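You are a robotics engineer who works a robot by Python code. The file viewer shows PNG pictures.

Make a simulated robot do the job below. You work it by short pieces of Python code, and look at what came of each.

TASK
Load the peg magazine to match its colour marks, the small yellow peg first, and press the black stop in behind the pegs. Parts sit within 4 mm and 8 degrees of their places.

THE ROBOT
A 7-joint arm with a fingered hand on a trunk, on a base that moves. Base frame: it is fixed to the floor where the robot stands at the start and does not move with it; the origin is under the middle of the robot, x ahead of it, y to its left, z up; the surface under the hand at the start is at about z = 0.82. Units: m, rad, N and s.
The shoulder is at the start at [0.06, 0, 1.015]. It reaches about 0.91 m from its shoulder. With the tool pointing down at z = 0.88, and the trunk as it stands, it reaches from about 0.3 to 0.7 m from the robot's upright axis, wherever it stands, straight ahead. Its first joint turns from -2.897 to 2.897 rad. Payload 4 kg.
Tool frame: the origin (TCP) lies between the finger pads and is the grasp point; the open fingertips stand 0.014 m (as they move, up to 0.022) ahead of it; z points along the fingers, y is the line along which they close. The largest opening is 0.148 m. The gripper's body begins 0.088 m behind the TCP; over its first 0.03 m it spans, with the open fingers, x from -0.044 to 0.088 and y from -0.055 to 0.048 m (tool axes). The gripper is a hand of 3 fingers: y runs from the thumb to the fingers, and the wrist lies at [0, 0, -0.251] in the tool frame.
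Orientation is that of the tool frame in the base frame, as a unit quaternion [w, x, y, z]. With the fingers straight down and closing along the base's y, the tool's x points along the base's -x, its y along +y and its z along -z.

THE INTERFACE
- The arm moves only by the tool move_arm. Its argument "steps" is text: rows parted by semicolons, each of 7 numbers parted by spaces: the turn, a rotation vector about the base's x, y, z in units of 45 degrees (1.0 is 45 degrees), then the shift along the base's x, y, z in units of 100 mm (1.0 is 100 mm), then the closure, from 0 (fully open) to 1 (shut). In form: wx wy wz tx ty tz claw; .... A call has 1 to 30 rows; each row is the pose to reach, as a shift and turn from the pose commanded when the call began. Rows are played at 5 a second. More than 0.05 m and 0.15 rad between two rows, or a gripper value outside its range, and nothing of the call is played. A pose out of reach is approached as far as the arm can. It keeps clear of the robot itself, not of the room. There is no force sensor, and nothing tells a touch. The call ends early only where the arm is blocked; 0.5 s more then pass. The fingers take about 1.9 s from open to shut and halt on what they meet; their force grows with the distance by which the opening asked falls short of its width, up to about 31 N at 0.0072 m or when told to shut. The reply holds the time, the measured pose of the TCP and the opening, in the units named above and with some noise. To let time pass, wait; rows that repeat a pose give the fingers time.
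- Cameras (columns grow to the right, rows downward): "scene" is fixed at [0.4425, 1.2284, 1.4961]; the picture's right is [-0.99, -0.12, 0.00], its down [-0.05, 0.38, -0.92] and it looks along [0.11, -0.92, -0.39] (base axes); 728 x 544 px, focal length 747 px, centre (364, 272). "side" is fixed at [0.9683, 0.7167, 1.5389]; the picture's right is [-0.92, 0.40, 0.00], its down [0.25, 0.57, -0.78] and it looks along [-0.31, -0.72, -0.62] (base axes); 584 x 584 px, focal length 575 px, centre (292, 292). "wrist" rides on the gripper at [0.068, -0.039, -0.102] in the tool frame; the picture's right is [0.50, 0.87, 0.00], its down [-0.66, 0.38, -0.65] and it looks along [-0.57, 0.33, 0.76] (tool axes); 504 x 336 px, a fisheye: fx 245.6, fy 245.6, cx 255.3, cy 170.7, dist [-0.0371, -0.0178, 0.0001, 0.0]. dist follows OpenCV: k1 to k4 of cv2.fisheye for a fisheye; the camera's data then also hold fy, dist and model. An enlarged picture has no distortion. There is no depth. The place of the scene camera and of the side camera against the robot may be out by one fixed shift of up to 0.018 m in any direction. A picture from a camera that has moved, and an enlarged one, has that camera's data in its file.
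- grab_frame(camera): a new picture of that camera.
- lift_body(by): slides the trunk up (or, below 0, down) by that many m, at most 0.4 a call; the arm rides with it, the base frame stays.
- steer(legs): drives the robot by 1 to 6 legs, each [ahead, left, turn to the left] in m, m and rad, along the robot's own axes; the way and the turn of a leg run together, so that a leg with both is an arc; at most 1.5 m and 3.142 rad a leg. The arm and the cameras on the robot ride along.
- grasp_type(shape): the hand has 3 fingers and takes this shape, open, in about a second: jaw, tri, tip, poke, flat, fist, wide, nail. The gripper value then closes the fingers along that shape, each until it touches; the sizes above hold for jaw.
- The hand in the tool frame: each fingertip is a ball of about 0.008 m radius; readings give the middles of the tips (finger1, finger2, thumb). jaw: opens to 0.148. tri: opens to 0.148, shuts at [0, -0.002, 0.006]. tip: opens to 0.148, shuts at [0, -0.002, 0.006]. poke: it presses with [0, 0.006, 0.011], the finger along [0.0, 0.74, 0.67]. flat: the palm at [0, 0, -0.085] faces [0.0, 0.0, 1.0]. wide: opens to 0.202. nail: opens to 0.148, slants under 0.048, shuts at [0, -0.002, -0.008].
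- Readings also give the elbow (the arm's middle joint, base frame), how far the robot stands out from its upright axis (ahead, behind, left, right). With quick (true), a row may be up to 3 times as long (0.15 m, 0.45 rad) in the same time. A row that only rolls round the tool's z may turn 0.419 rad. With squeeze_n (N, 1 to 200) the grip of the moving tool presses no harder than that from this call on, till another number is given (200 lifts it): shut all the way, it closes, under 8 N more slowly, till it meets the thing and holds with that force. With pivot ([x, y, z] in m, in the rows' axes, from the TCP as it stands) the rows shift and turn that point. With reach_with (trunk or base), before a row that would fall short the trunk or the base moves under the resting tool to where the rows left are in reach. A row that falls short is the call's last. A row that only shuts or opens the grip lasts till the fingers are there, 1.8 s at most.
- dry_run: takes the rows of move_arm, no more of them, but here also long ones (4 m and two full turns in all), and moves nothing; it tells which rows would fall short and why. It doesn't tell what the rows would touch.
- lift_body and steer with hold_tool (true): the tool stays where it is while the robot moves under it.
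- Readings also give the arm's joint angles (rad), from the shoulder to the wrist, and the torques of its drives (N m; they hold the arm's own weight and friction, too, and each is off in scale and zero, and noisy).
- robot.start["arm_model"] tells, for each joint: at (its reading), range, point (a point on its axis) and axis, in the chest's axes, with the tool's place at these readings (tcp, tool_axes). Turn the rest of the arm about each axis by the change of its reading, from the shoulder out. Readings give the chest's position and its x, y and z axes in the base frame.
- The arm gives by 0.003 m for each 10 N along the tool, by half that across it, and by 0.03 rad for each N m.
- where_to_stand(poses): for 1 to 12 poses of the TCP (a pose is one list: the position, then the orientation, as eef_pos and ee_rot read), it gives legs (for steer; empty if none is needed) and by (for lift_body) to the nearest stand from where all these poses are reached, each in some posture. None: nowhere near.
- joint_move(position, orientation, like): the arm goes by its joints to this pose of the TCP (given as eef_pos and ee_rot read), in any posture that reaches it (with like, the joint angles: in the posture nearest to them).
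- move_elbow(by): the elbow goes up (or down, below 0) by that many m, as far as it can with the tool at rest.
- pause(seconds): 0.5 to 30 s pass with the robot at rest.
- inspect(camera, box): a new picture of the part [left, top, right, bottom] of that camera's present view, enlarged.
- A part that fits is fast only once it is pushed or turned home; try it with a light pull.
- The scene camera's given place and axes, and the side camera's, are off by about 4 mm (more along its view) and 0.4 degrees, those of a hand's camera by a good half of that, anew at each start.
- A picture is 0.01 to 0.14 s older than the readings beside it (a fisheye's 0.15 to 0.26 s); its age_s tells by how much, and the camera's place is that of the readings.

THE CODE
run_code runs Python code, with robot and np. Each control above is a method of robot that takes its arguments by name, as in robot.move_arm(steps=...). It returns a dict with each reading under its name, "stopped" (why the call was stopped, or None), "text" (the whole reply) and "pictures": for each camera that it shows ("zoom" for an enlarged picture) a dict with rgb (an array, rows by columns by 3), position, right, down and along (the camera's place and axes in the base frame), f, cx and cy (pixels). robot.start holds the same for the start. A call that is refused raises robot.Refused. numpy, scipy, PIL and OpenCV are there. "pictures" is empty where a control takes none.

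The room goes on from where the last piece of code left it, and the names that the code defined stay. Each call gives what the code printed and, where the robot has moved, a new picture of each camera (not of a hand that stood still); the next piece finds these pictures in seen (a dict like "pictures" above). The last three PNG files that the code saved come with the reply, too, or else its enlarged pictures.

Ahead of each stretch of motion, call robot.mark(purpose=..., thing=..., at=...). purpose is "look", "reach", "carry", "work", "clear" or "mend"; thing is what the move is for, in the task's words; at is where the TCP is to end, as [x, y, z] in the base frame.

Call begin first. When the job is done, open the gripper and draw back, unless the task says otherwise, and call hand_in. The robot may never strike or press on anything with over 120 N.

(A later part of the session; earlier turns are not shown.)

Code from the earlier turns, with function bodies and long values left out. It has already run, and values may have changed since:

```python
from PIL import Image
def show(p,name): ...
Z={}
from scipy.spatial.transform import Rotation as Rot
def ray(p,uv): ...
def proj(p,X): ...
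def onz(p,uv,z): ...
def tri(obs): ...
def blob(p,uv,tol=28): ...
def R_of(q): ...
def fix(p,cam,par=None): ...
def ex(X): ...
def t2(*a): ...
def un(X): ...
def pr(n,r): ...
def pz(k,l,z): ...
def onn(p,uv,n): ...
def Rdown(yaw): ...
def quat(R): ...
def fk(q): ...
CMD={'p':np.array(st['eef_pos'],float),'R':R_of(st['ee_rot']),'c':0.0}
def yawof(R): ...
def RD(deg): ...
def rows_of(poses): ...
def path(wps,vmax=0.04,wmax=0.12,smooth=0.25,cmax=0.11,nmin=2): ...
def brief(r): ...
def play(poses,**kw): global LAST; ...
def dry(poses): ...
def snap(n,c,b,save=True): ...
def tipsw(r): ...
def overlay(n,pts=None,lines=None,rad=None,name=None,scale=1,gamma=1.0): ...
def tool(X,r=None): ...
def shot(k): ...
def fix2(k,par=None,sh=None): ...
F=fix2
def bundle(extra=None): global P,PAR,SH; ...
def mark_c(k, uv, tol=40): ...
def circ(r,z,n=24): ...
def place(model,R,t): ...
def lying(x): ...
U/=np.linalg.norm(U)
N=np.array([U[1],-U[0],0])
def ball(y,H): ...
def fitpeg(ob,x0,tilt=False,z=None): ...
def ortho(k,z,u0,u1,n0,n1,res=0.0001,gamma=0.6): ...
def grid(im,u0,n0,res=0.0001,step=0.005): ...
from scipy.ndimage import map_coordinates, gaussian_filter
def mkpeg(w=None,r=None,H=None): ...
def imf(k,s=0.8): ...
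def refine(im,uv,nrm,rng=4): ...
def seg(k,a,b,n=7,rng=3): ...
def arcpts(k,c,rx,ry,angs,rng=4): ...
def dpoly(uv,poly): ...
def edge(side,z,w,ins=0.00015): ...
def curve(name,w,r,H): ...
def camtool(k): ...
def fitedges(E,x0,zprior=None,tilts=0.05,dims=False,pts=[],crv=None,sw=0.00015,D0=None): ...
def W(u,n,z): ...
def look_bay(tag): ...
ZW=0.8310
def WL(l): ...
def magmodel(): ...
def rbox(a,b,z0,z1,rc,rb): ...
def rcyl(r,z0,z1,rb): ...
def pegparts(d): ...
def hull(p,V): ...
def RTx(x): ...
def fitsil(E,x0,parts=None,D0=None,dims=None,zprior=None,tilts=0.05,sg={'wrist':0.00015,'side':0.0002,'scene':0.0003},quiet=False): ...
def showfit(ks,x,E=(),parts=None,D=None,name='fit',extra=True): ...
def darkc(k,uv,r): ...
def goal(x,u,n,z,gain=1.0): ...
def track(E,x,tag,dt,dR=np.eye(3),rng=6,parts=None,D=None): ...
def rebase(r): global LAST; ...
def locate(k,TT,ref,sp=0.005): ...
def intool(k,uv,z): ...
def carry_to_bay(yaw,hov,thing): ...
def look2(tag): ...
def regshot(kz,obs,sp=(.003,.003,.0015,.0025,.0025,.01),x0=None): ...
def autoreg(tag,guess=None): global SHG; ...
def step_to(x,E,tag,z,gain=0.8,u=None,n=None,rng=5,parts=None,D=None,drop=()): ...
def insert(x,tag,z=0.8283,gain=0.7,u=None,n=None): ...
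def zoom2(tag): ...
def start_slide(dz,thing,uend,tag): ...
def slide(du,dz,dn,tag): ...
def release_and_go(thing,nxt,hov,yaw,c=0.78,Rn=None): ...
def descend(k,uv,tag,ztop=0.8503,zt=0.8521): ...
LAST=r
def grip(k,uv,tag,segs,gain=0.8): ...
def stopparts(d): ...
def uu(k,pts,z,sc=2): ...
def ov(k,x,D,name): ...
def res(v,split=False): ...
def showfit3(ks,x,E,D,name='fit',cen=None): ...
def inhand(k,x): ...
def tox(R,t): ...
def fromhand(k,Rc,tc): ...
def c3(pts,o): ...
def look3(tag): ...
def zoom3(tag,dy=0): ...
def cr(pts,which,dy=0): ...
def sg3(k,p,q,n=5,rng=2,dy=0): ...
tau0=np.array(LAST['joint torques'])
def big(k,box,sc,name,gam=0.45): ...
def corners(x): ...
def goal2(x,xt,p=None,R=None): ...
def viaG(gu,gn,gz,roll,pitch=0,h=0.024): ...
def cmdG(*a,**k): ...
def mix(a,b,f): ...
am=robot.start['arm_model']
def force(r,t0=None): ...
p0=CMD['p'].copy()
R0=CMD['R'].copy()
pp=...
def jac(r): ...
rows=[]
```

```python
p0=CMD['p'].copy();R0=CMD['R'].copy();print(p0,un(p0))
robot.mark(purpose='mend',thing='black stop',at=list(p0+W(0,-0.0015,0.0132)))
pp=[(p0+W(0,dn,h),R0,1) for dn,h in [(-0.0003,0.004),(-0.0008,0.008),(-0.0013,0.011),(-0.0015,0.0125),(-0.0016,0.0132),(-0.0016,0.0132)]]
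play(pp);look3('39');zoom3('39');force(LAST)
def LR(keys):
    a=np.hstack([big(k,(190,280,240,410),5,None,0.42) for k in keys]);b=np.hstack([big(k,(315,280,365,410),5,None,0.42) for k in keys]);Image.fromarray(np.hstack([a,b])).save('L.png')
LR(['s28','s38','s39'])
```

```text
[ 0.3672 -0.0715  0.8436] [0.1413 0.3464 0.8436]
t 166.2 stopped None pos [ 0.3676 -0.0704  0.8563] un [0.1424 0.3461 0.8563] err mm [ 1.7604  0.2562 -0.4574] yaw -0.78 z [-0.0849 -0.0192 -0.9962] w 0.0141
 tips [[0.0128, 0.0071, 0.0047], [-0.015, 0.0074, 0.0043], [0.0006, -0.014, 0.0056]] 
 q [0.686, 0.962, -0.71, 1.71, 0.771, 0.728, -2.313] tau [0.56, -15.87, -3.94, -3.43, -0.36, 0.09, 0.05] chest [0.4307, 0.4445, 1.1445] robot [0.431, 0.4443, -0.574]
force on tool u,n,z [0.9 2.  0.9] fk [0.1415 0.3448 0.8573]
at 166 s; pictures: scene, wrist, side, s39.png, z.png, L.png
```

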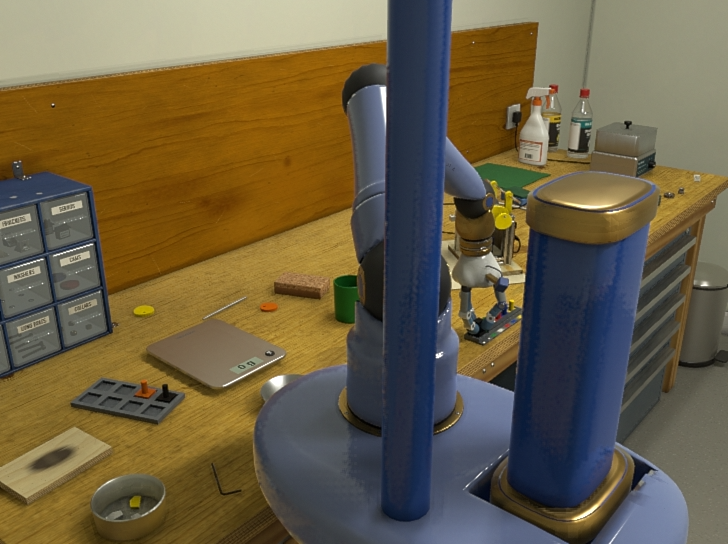

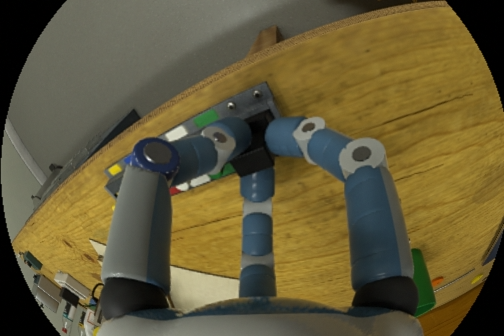

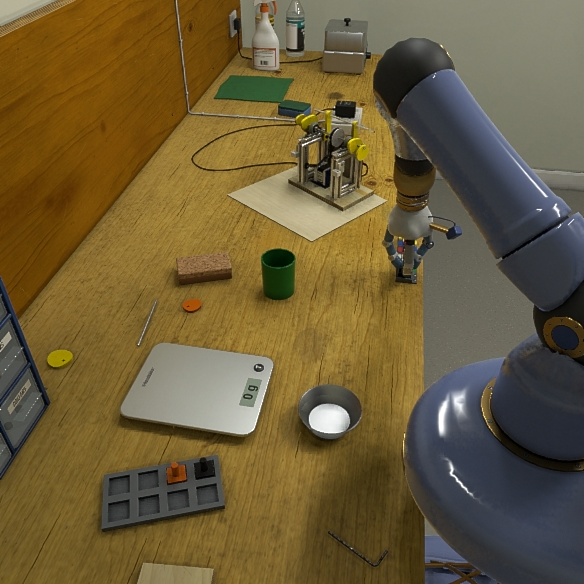

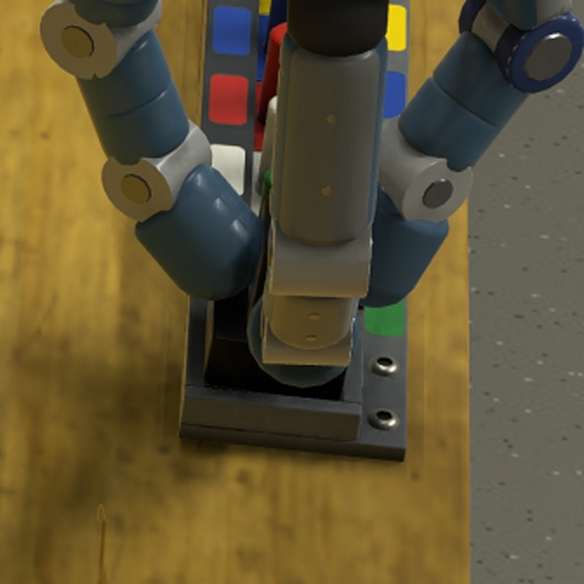

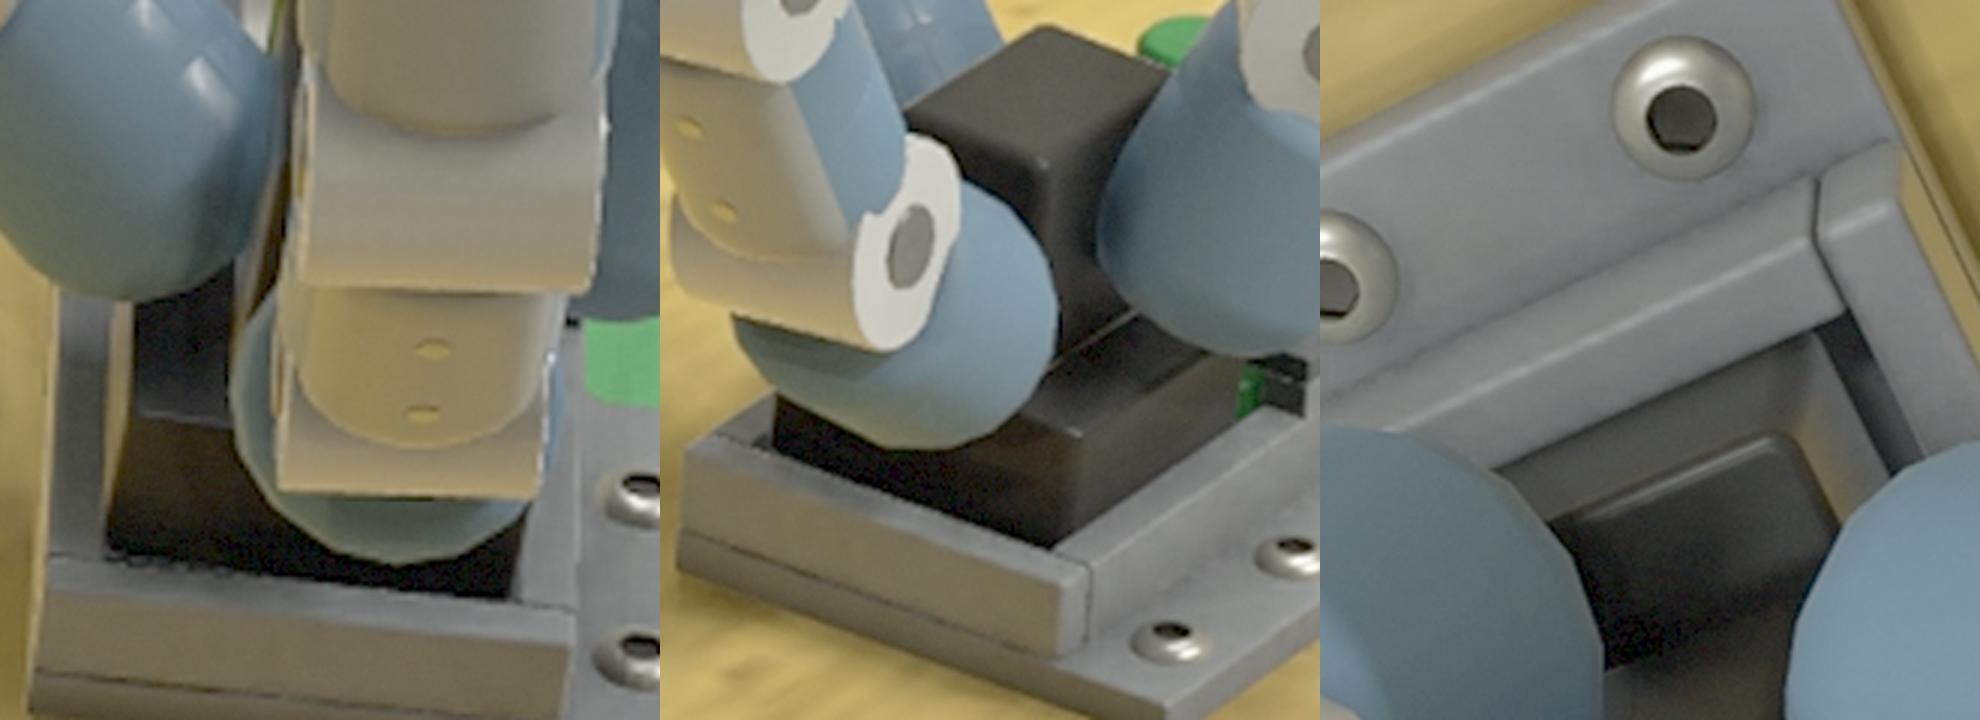

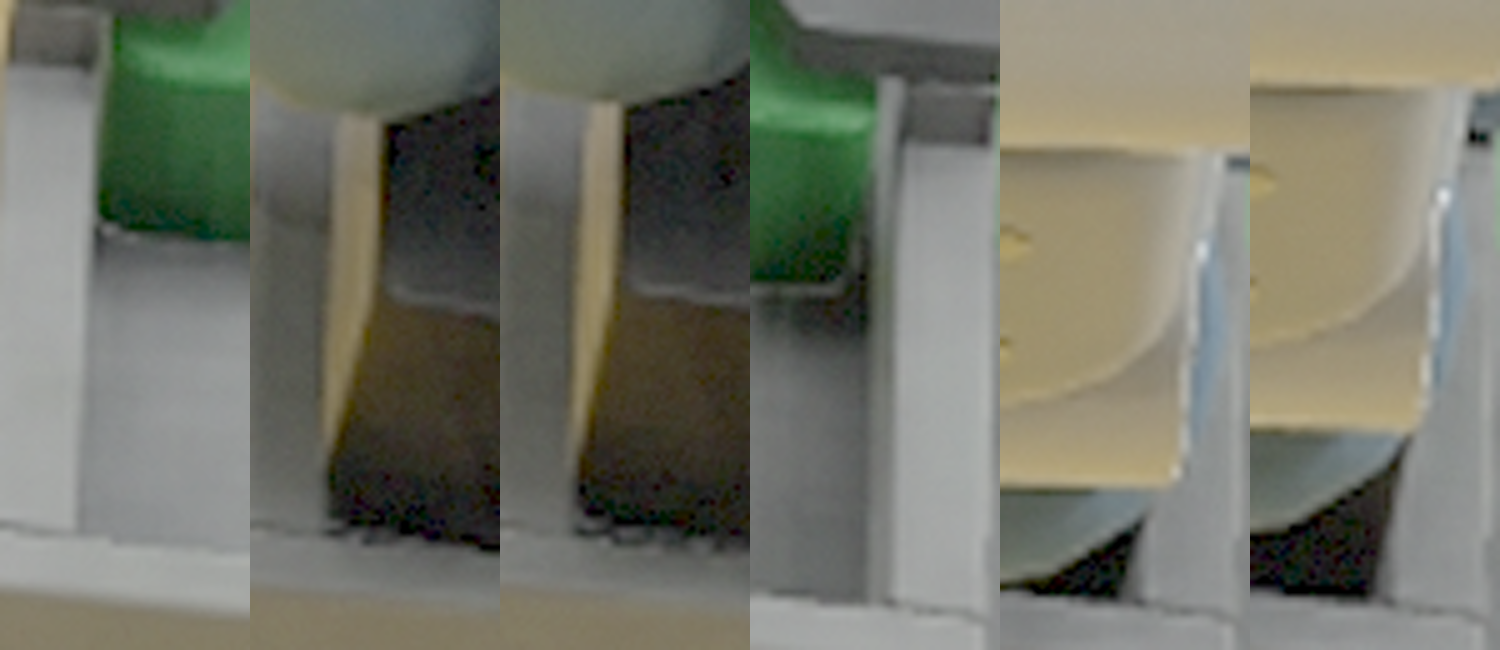

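```python
p0=CMD['p'].copy();R0=CMD['R'].copy()
pp=[(p0+W(0,dn,h),R0,1) for dn,h in [(-0.0007,0.0002),(-0.0014,0.0003),(-0.0018,0.0003),(-0.0018,0.0003)]]
play(pp);look3('40');zoom3('40');force(LAST)
LR(['s28','s39','s40'])
```

```text
t 167.1 stopped None pos [ 0.3664 -0.07    0.8575] un [0.1421 0.3449 0.8575] err mm [ 2.0664 -0.3297  0.4426] yaw -0.78 z [-0.0835 -0.0207 -0.9963] w 0.0146
 tips [[0.0128, 0.0071, 0.0047], [-0.0129, 0.0084, 0.0048], [0.0006, -0.014, 0.0056]] 
 q [0.691, 0.96, -0.709, 1.712, 0.771, 0.728, -2.318] tau [2.48, -16.07, -4.94, -2.43, -0.74, -0.22, -0.06] chest [0.4309, 0.4445, 1.1446] robot [0.431, 0.4443, -0.574]
force on tool u,n,z [ 0.5  5.1 -0.6] fk [0.1414 0.3429 0.8576]
at 167 s; pictures: scene, wrist, side, s40.png, z.png, L.png
```

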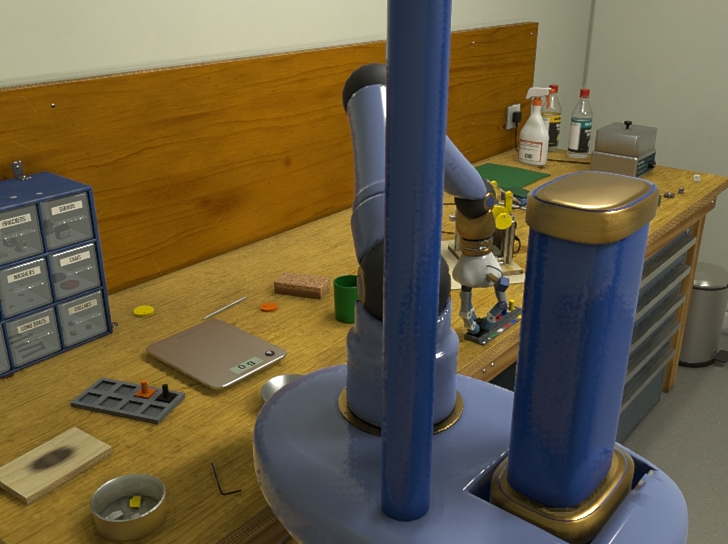

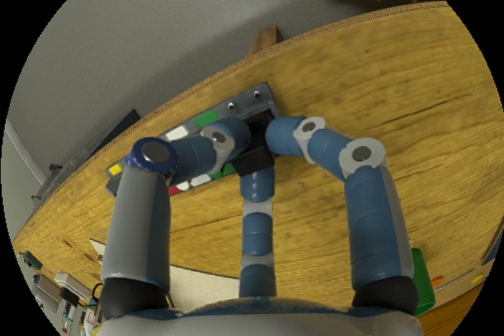

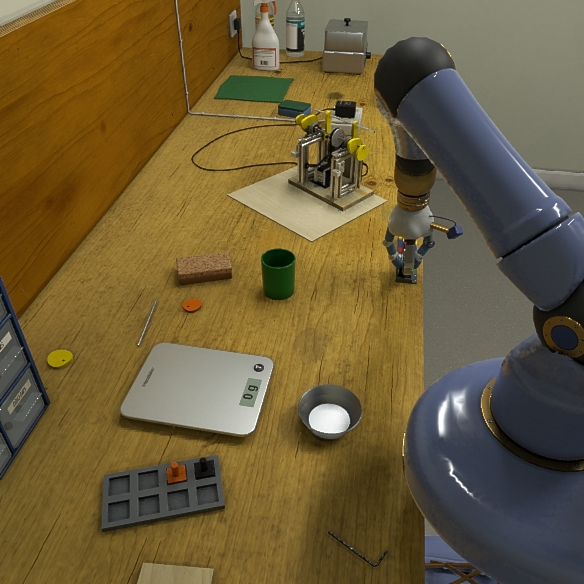

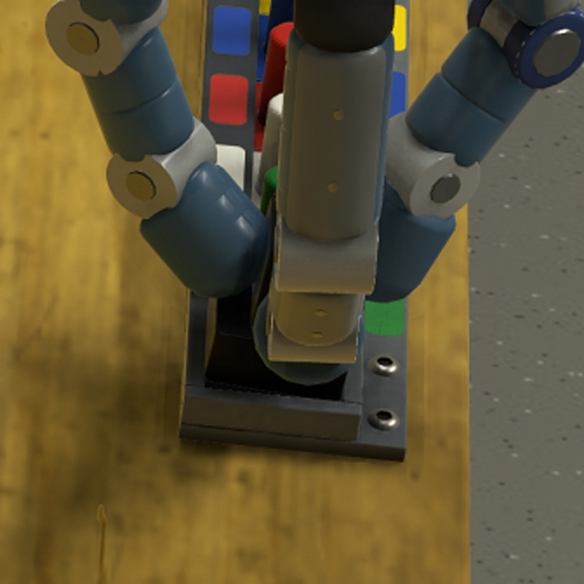

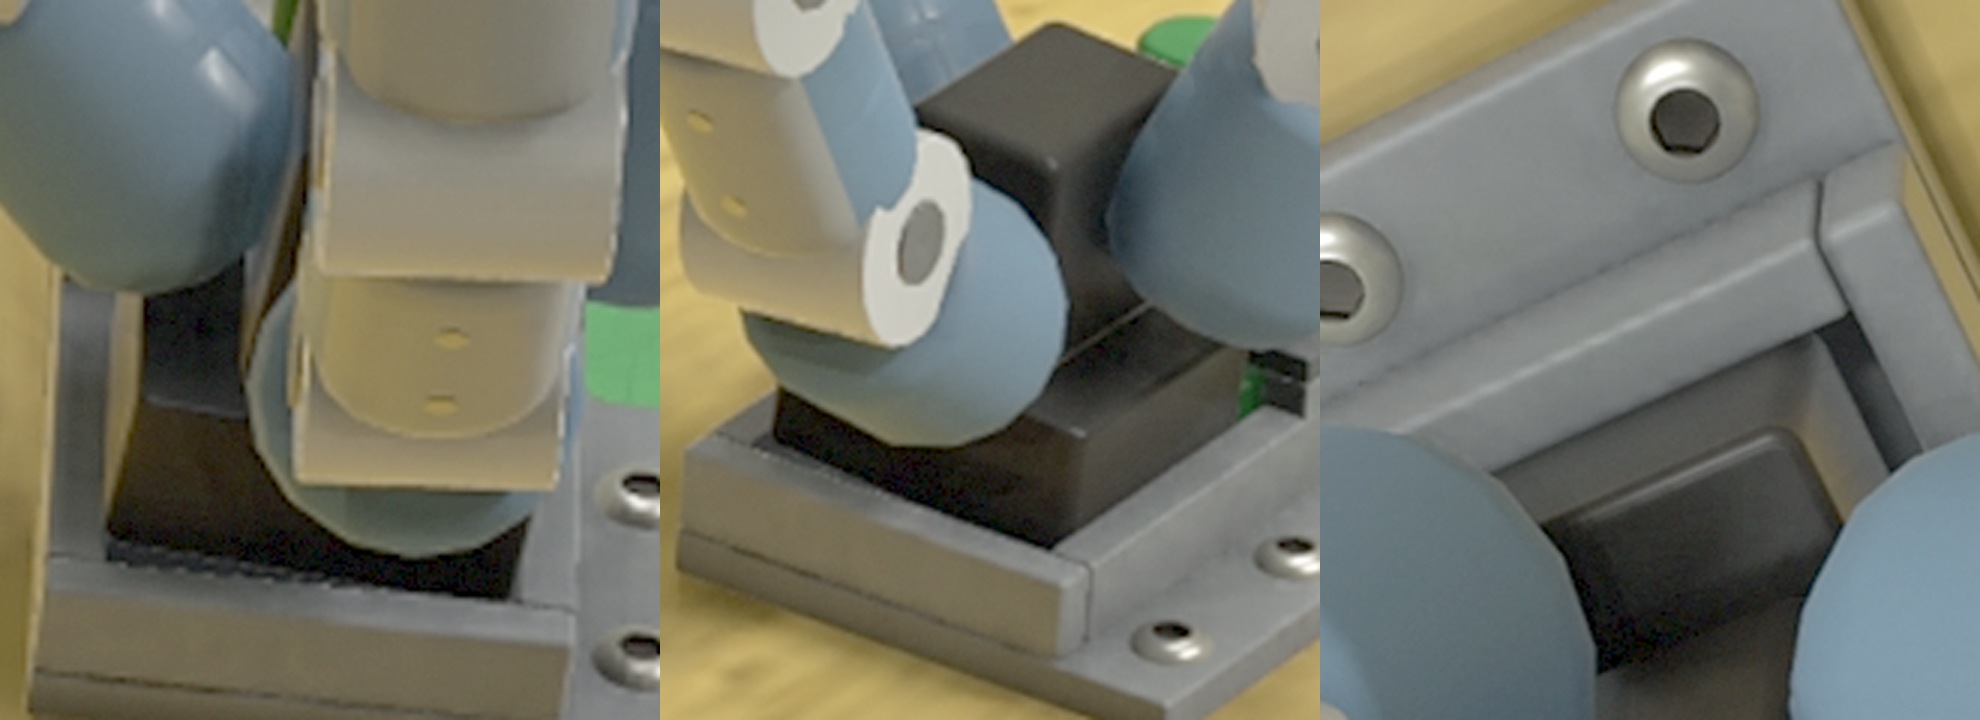

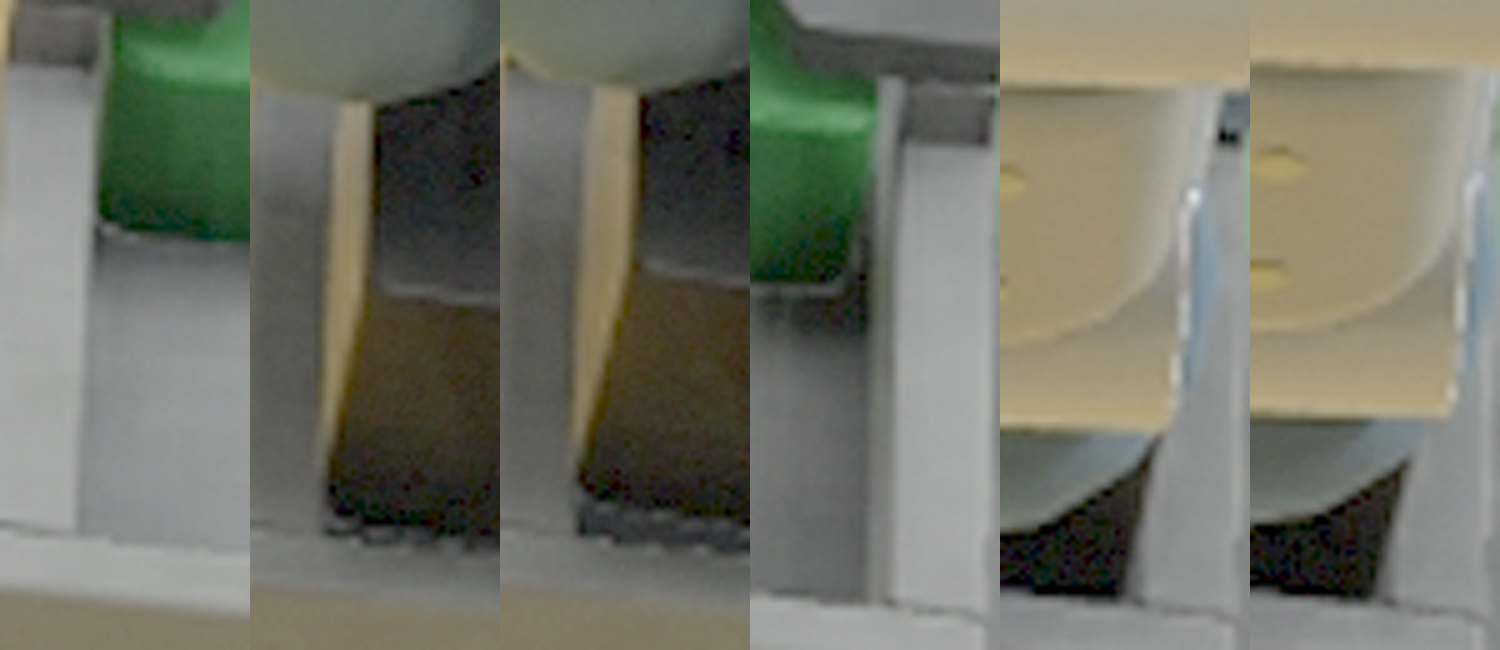

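```python
def lin(k): return (np.asarray(Z[k]['rgb']).astype(float)/255.)**2.2
def edge_rows(k,rows,xf,ch,sign,rng=3.5):
    im=gaussian_filter(ch(lin(k)),(1.0,0.5));out=[]
    for y in rows:
        xs_=np.arange(xf(y)-rng,xf(y)+rng,0.1);v=map_coordinates(im,[np.full_like(xs_,y),xs_],order=3);g=sign*np.gradient(v);j=np.argmax(g);w=np.clip(g-0.5*g[j],0,None)*(abs(xs_-xs_[j])<2)
        out.append(w@xs_/w.sum())
    return np.array(out)
gray=lambda a:a.mean(2);yel=lambda a:a[...,0]-a[...,2]
rows=np.arange(330,382);xw_=edge_rows('s28',rows,lambda y:208-(y-330)*0.055,gray,-1);cw=np.polyfit(rows-370,xw_,1);print('far wall',cw,np.std(xw_-np.polyval(cw,rows-370)))
L=proj(F('s28'),[W(0.125,0.3608,ZW),W(0.15,0.3608,ZW)]);print('model slope',(L[1,0]-L[0,0])/(L[1,1]-L[0,1]),L)
L=proj(F('s28'),[W(0.125,0.3595,0.8417),W(0.15,0.3595,0.8417)]);print('model slope top',(L[1,0]-L[0,0])/(L[1,1]-L[0,1]),L)
rows=np.arange(320,394);xn_=edge_rows('s28',rows,lambda y:344.5-(y-320)*0.02,gray,1,2.5);cn=np.polyfit(rows-390,xn_,1);print('near wall top',cn,np.std(xn_-np.polyval(cn,rows-390)))
L=proj(F('s28'),[W(0.125,0.334,ZW),W(0.15,0.334,ZW)]);print('model slope near',(L[1,0]-L[0,0])/(L[1,1]-L[0,1]),L)
for k,xb,xt,y0,y1 in [('s30',207.7,218.5,282,316),('s34',201,212,284,324),('s31',201,211,288,332),('s32',203,214,290,332),('s33',203.5,216.5,298,332),('s35',203,214,294,332),('s38',204,215.5,306,332),('s39',204,214,303,332),('s40',204.3,217,300,328)]:
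    rows=np.arange(320,366) if k not in('s30','s34') else np.arange(318,358)
    xb_=edge_rows(k,rows,lambda y:xb-(y-370)*0.045,yel,1,3);c1=np.polyfit(rows-370,xb_,1)
    r2=np.arange(y0,y1);xt_=edge_rows(k,r2,lambda y:xt-(y-330)*0.04,yel,-1,4);c2=np.polyfit(r2-330,xt_,1)
    print(k,'bottom',np.round(c1,3),'sd %.2f'%np.std(xb_-np.polyval(c1,rows-370)),'overlap mm %.2f'%((cw[1]-c1[1])/5.15),'top',np.round(c2,3),'sd %.2f'%np.std(xt_-np.polyval(c2,r2-330)))
```

```text
far wall [ -0.0477 204.8609] 0.18583853740157066
model slope -0.054988782711585096 [[208.2193 303.6116]
 [204.1621 377.3947]]
model slope top -0.0526432550734625 [[221.1334 261.2061]
 [217.2631 334.7271]]
near wall top [ -0.0144 343.5878] 0.15954980788361234
model slope near -0.025294284502445013 [[343.0923 317.792 ]
 [341.2145 392.0287]]
s30 bottom [ -0.088 207.029] sd 0.16 overlap mm -0.42 top [ -0.06  215.213] sd 0.10
s34 bottom [ -0.106 200.971] sd 0.22 overlap mm 0.76 top [ -0.115 208.269] sd 0.10
s31 bottom [ -0.039 201.738] sd 0.31 overlap mm 0.61 top [ -0.027 208.876] sd 0.14
s32 bottom [ -0.04 203.7 ] sd 0.26 overlap mm 0.23 top [ -0.037 211.729] sd 0.16
s33 bottom [ -0.065 203.646] sd 0.23 overlap mm 0.24 top [ -0.056 214.738] sd 0.07
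s35 bottom [ -0.025 204.023] sd 0.23 overlap mm 0.16 top [ -0.015 212.666] sd 0.04
s38 bottom [ -0.06  204.098] sd 0.14 overlap mm 0.15 top [ -0.031 214.109] sd 0.14
s39 bottom [ -0.059 203.856] sd 0.12 overlap mm 0.20 top [ -0.048 211.696] sd 0.15
s40 bottom [ -0.057 204.079] sd 0.12 overlap mm 0.15 top [ -0.041 214.604] sd 0.09
at 167 s; pictures: none, as the robot has not moved
```

```python
p0=CMD['p'].copy();R0=CMD['R'].copy();print(un(p0))
robot.mark(purpose='work',thing='black stop',at=list(p0+W(0,0.002,-0.008)))
pp=[(p0+W(0,dn,-h),Rot.from_rotvec(U*np.radians(ro)).as_matrix()@R0,1) for dn,h,ro in [(0.0012,0.0008,0.5),(0.002,0.0025,1.2),(0.0026,0.006,2),(0.003,0.010,2.5),(0.0032,0.014,2.5),(0.0033,0.0175,2.5),(0.0033,0.0195,2.5),(0.0033,0.0195,2.5)]]
play(pp);look3('41');zoom3('41');force(LAST)
LR(['s28','s38','s41'])
```

```text
[0.1413 0.343  0.8571]
t 168.8 stopped None pos [ 0.3675 -0.0713  0.8514] un [0.1416 0.3465 0.8514] err mm [ 0.4055  0.1778 13.8426] yaw -0.69 z [-0.12   -0.0092 -0.9927] w 0.0189
 tips [[0.0125, 0.0058, 0.0042], [-0.013, 0.0065, 0.0023], [0.0003, -0.0135, 0.0063]] 
 q [0.651, 1.0, -0.738, 1.689, 0.77, 0.731, -2.281] tau [1.49, -0.31, 3.2, 2.44, -0.04, 0.02, -0.15] chest [0.4313, 0.448, 1.1444] robot [0.431, 0.4444, -0.574]
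force on tool u,n,z [ 4.4  3.  38.8] fk [0.1418 0.3464 0.8524]
at 169 s; pictures: scene, wrist, side, s41.png, z.png, L.png
```

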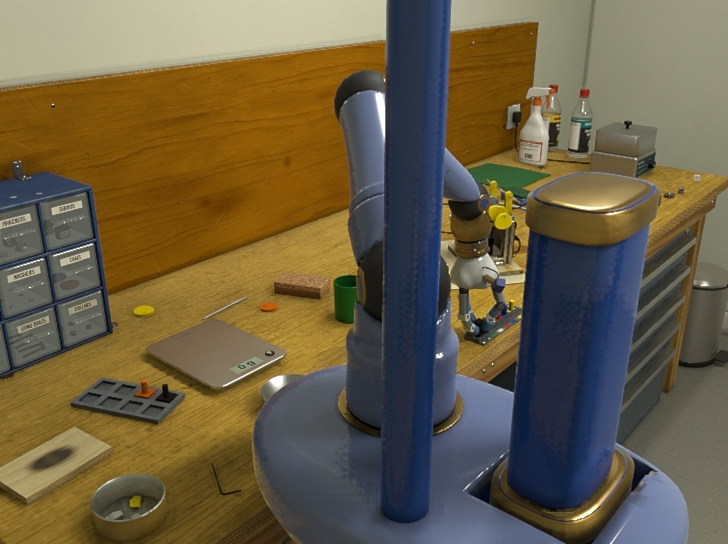

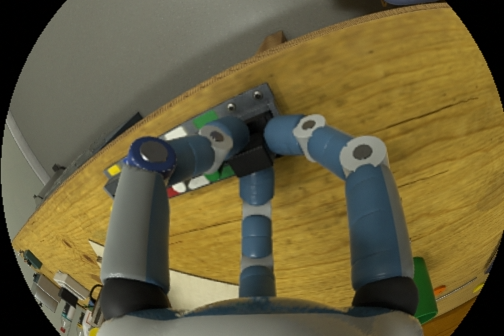

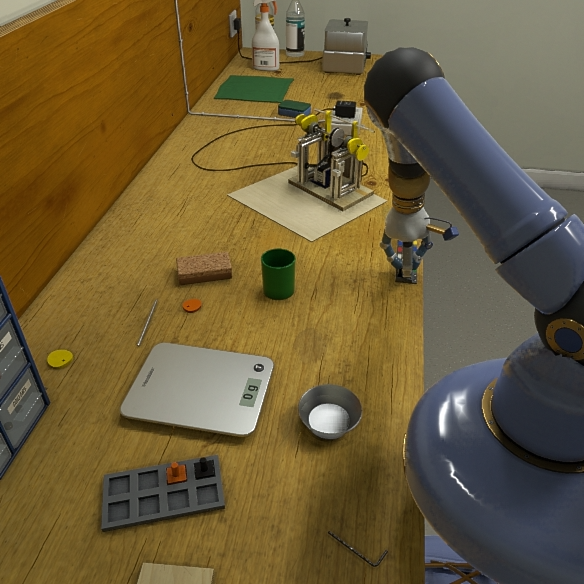

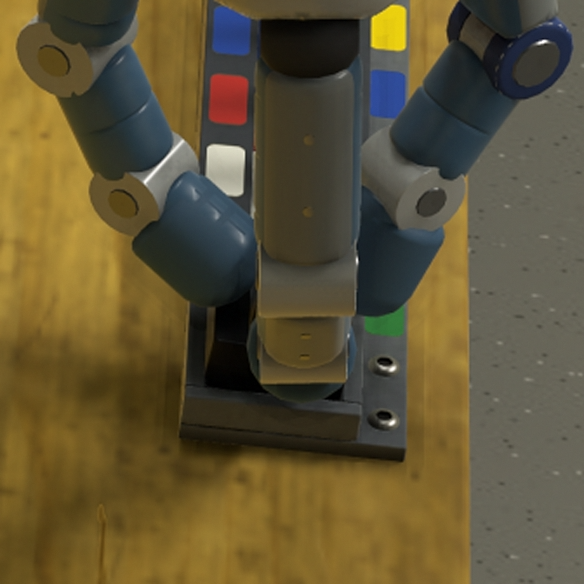

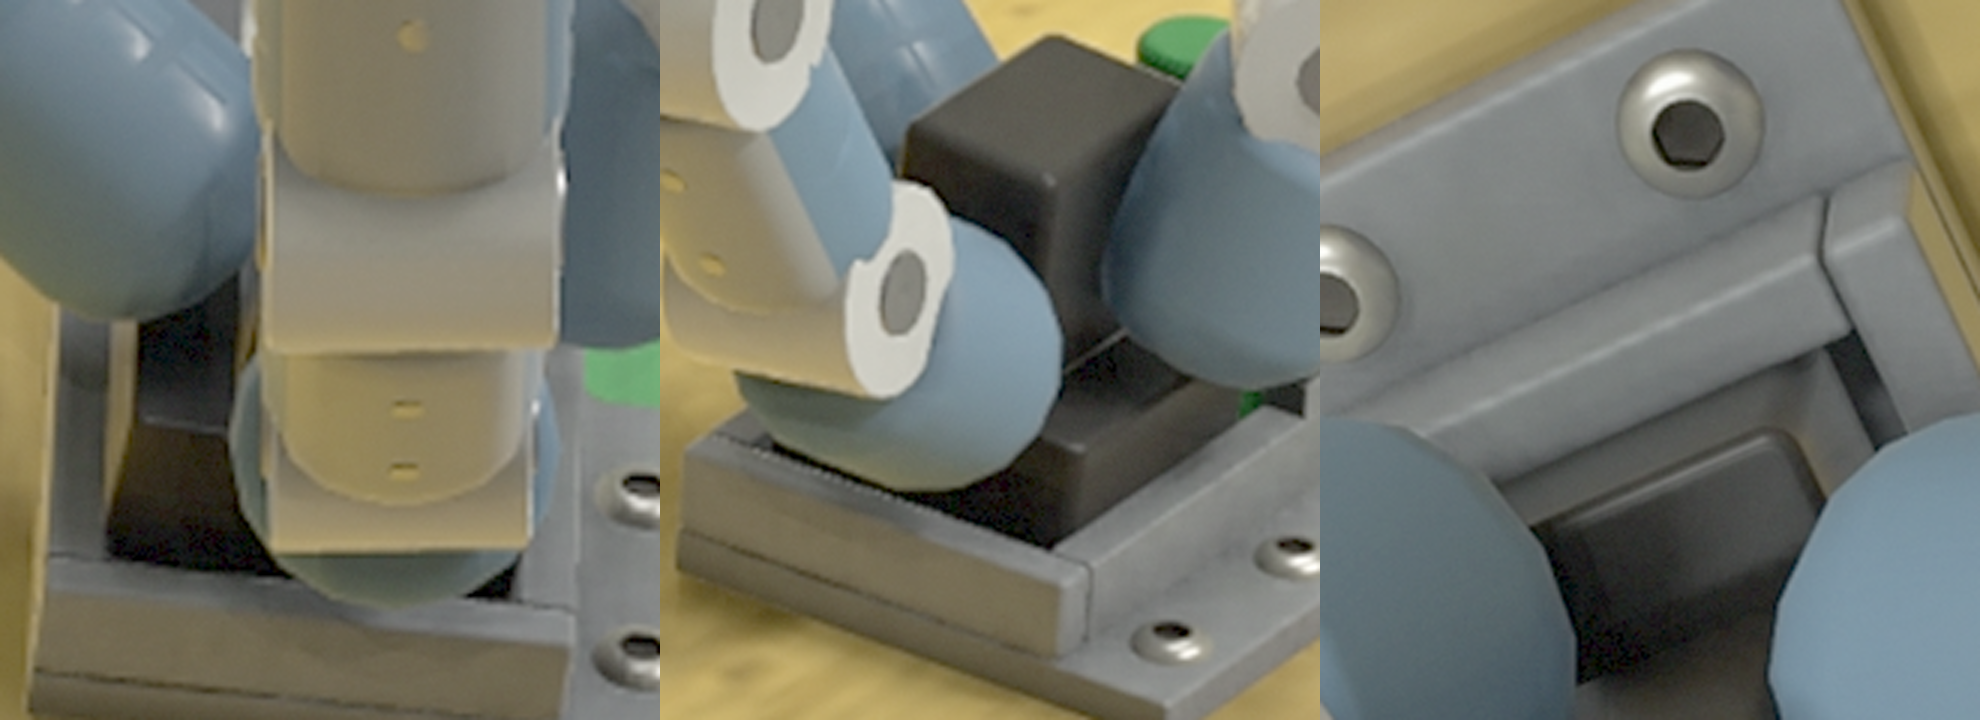

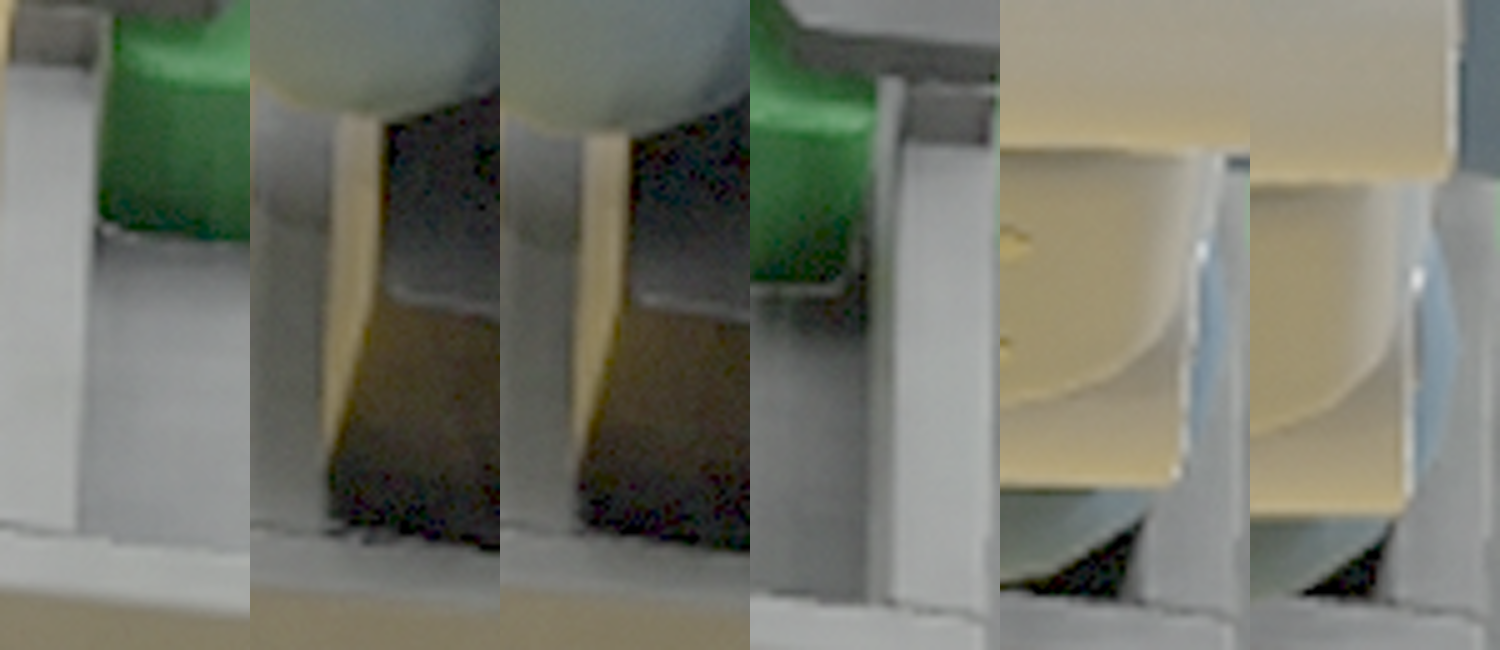

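```python
p0=CMD['p'].copy();R0=CMD['R'].copy();print(un(p0))
piv=np.array(LAST['eef_pos'])+R0@np.array([0,0,0.012])   # fingertip contacts
pp=[]
for f,h in [(0.25,0.0005),(0.5,0.0015),(0.75,0.003),(1,0.0045),(1,0.0055),(1,0.0055)]:
    dR=Rot.from_rotvec(N*np.radians(4.0)*f).as_matrix()
    dp=dR@(np.array(LAST['eef_pos'])-piv)+piv-np.array(LAST['eef_pos'])
    pp.append((p0+dp+W(-0.0025*f,-0.0005*f,-h),dR@R0,1))
print(un(pp[-1][0]),un(pp[-1][1][:,2]))
play(pp);look3('42');zoom3('42');force(LAST)
LR(['s28','s41','s42'])
```

```text
[0.1413 0.3463 0.8376]
[0.1379 0.3458 0.8321] [ 0.0054 -0.1056 -0.9944]
t 170.1 stopped None pos [ 0.3664 -0.0719  0.8515] un [0.1405 0.3459 0.8515] err mm [ 1.5492  2.0921 19.4181] yaw -0.46 z [-0.0845  0.0456 -0.9954] w 0.0205
 tips [[0.013, 0.0072, 0.0029], [-0.0127, 0.009, 0.0005], [0.0004, -0.0129, 0.0056]] 
 q [0.691, 1.031, -0.733, 1.611, 0.74, 0.833, -2.262] tau [1.56, 3.91, 4.18, 3.32, 0.23, -1.2, -0.19] chest [0.4311, 0.447, 1.1432] robot [0.431, 0.4444, -0.574]
force on tool u,n,z [ 6.4  3.1 48.3] fk [0.1389 0.3455 0.8504]
at 170 s; pictures: scene, wrist, side, s42.png, z.png, L.png
```

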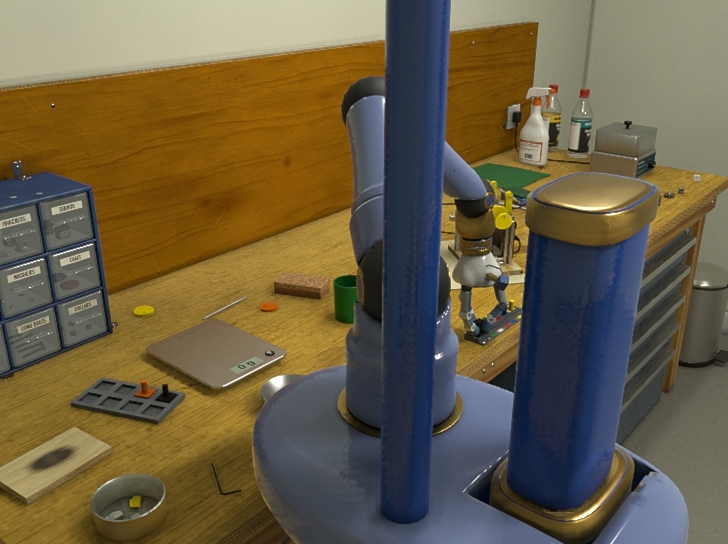

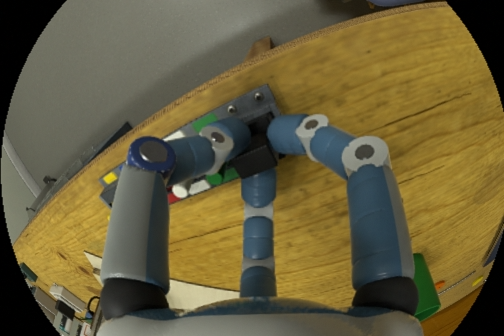

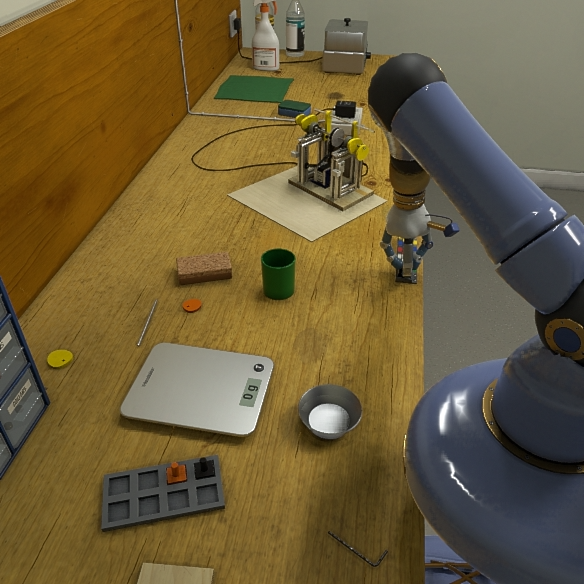

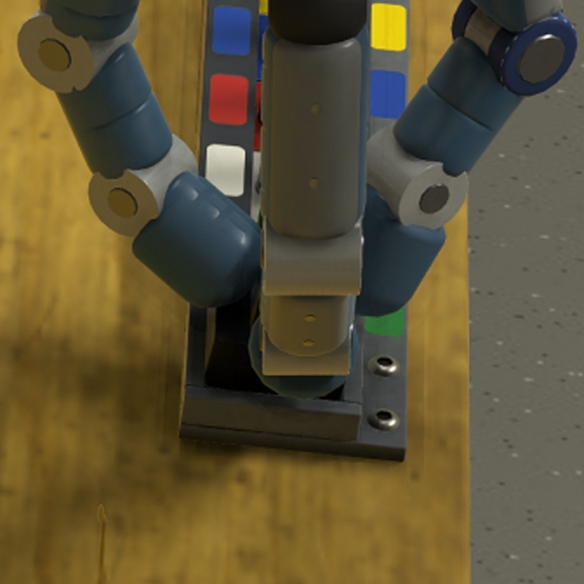

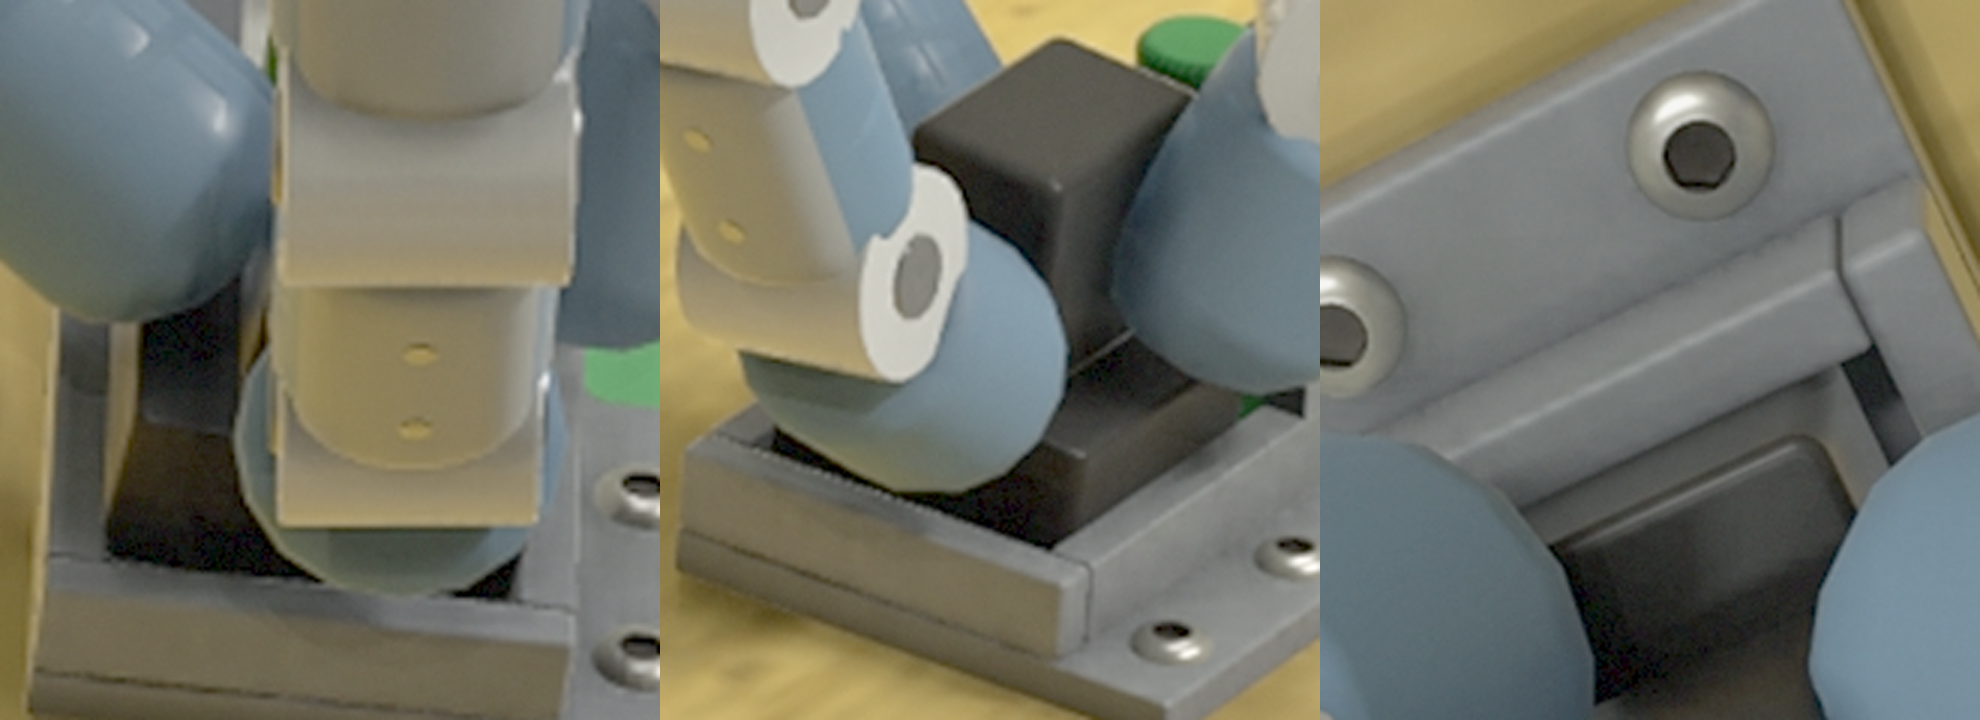

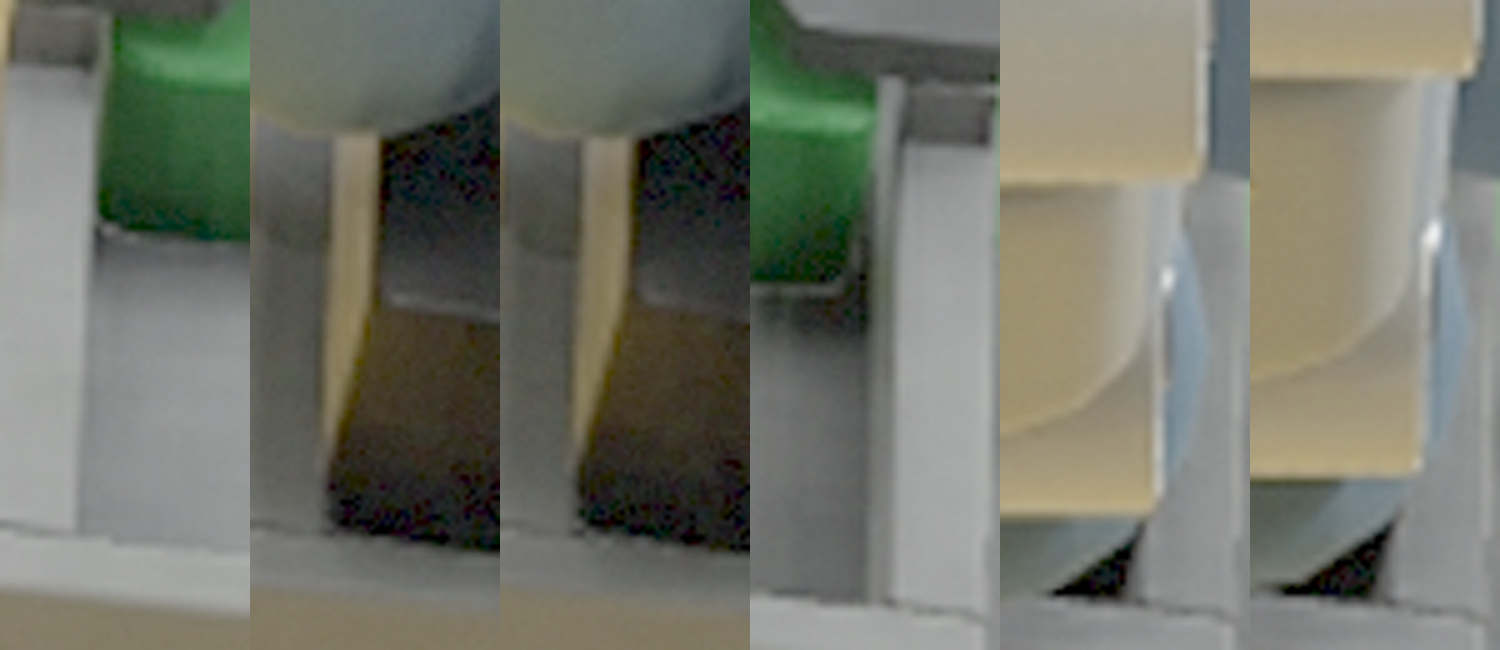

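```python
for k in P: print(k,np.round(un(np.array(P[k]))*1000,1),end=' | ')
Image.fromarray(np.hstack([big(k,(180,270,380,420),2,None,0.55) for k in ('s23','s24','s25','s26')])).save('g1.png')
Image.fromarray(np.hstack([big(k,(140,110,340,300),2,None,0.55) for k in ('a23','a24','a25','a26')])).save('g2.png')
Image.fromarray(np.hstack([big('ks1',(200,250,400,460),3,None,0.35),big('kc1',(190,300,370,510),3,None,0.35),big('k1',(140,130,340,340),3,None,0.35)])).save('g3.png')
```

```text
black [661.9 619.6 851.4] | blue [714.2 641.2 851.4] | board [-100.4  500.3  835. ] | green [729.3 678.4 851.4] | m0 [  7.2 359.8 836.7] | m1 [ 33.1 359.7 836.7] | m10 [131.  325.2 825.2] | m11 [149.1 325.2 825.2] | m2 [ 59.3 359.5 836.6] | m3 [ 85.3 359.5 836.6] | m4 [111.1 359.4 836.6] | m5 [  6.7 325.  824.3] | m6 [ 32.9 325.3 824.3] | m7 [ 59.  325.2 824.3] | m8 [ 85.  324.5 824.3] | m9 [111.2 325.4 824.2] | orange [677.  656.4 851.4] | red [698.8 604.5 851.4] | tip0 [ -56.3  236.8 1110.7] | tip1 [  21.9  357.2 1110.1] | tip2 [-120.2  365.2 1110.9] | white [744.4 715.  851.4] | yel [-72.  527.5 852. ] |
at 170 s; pictures: g1.png, g2.png, g3.png
```

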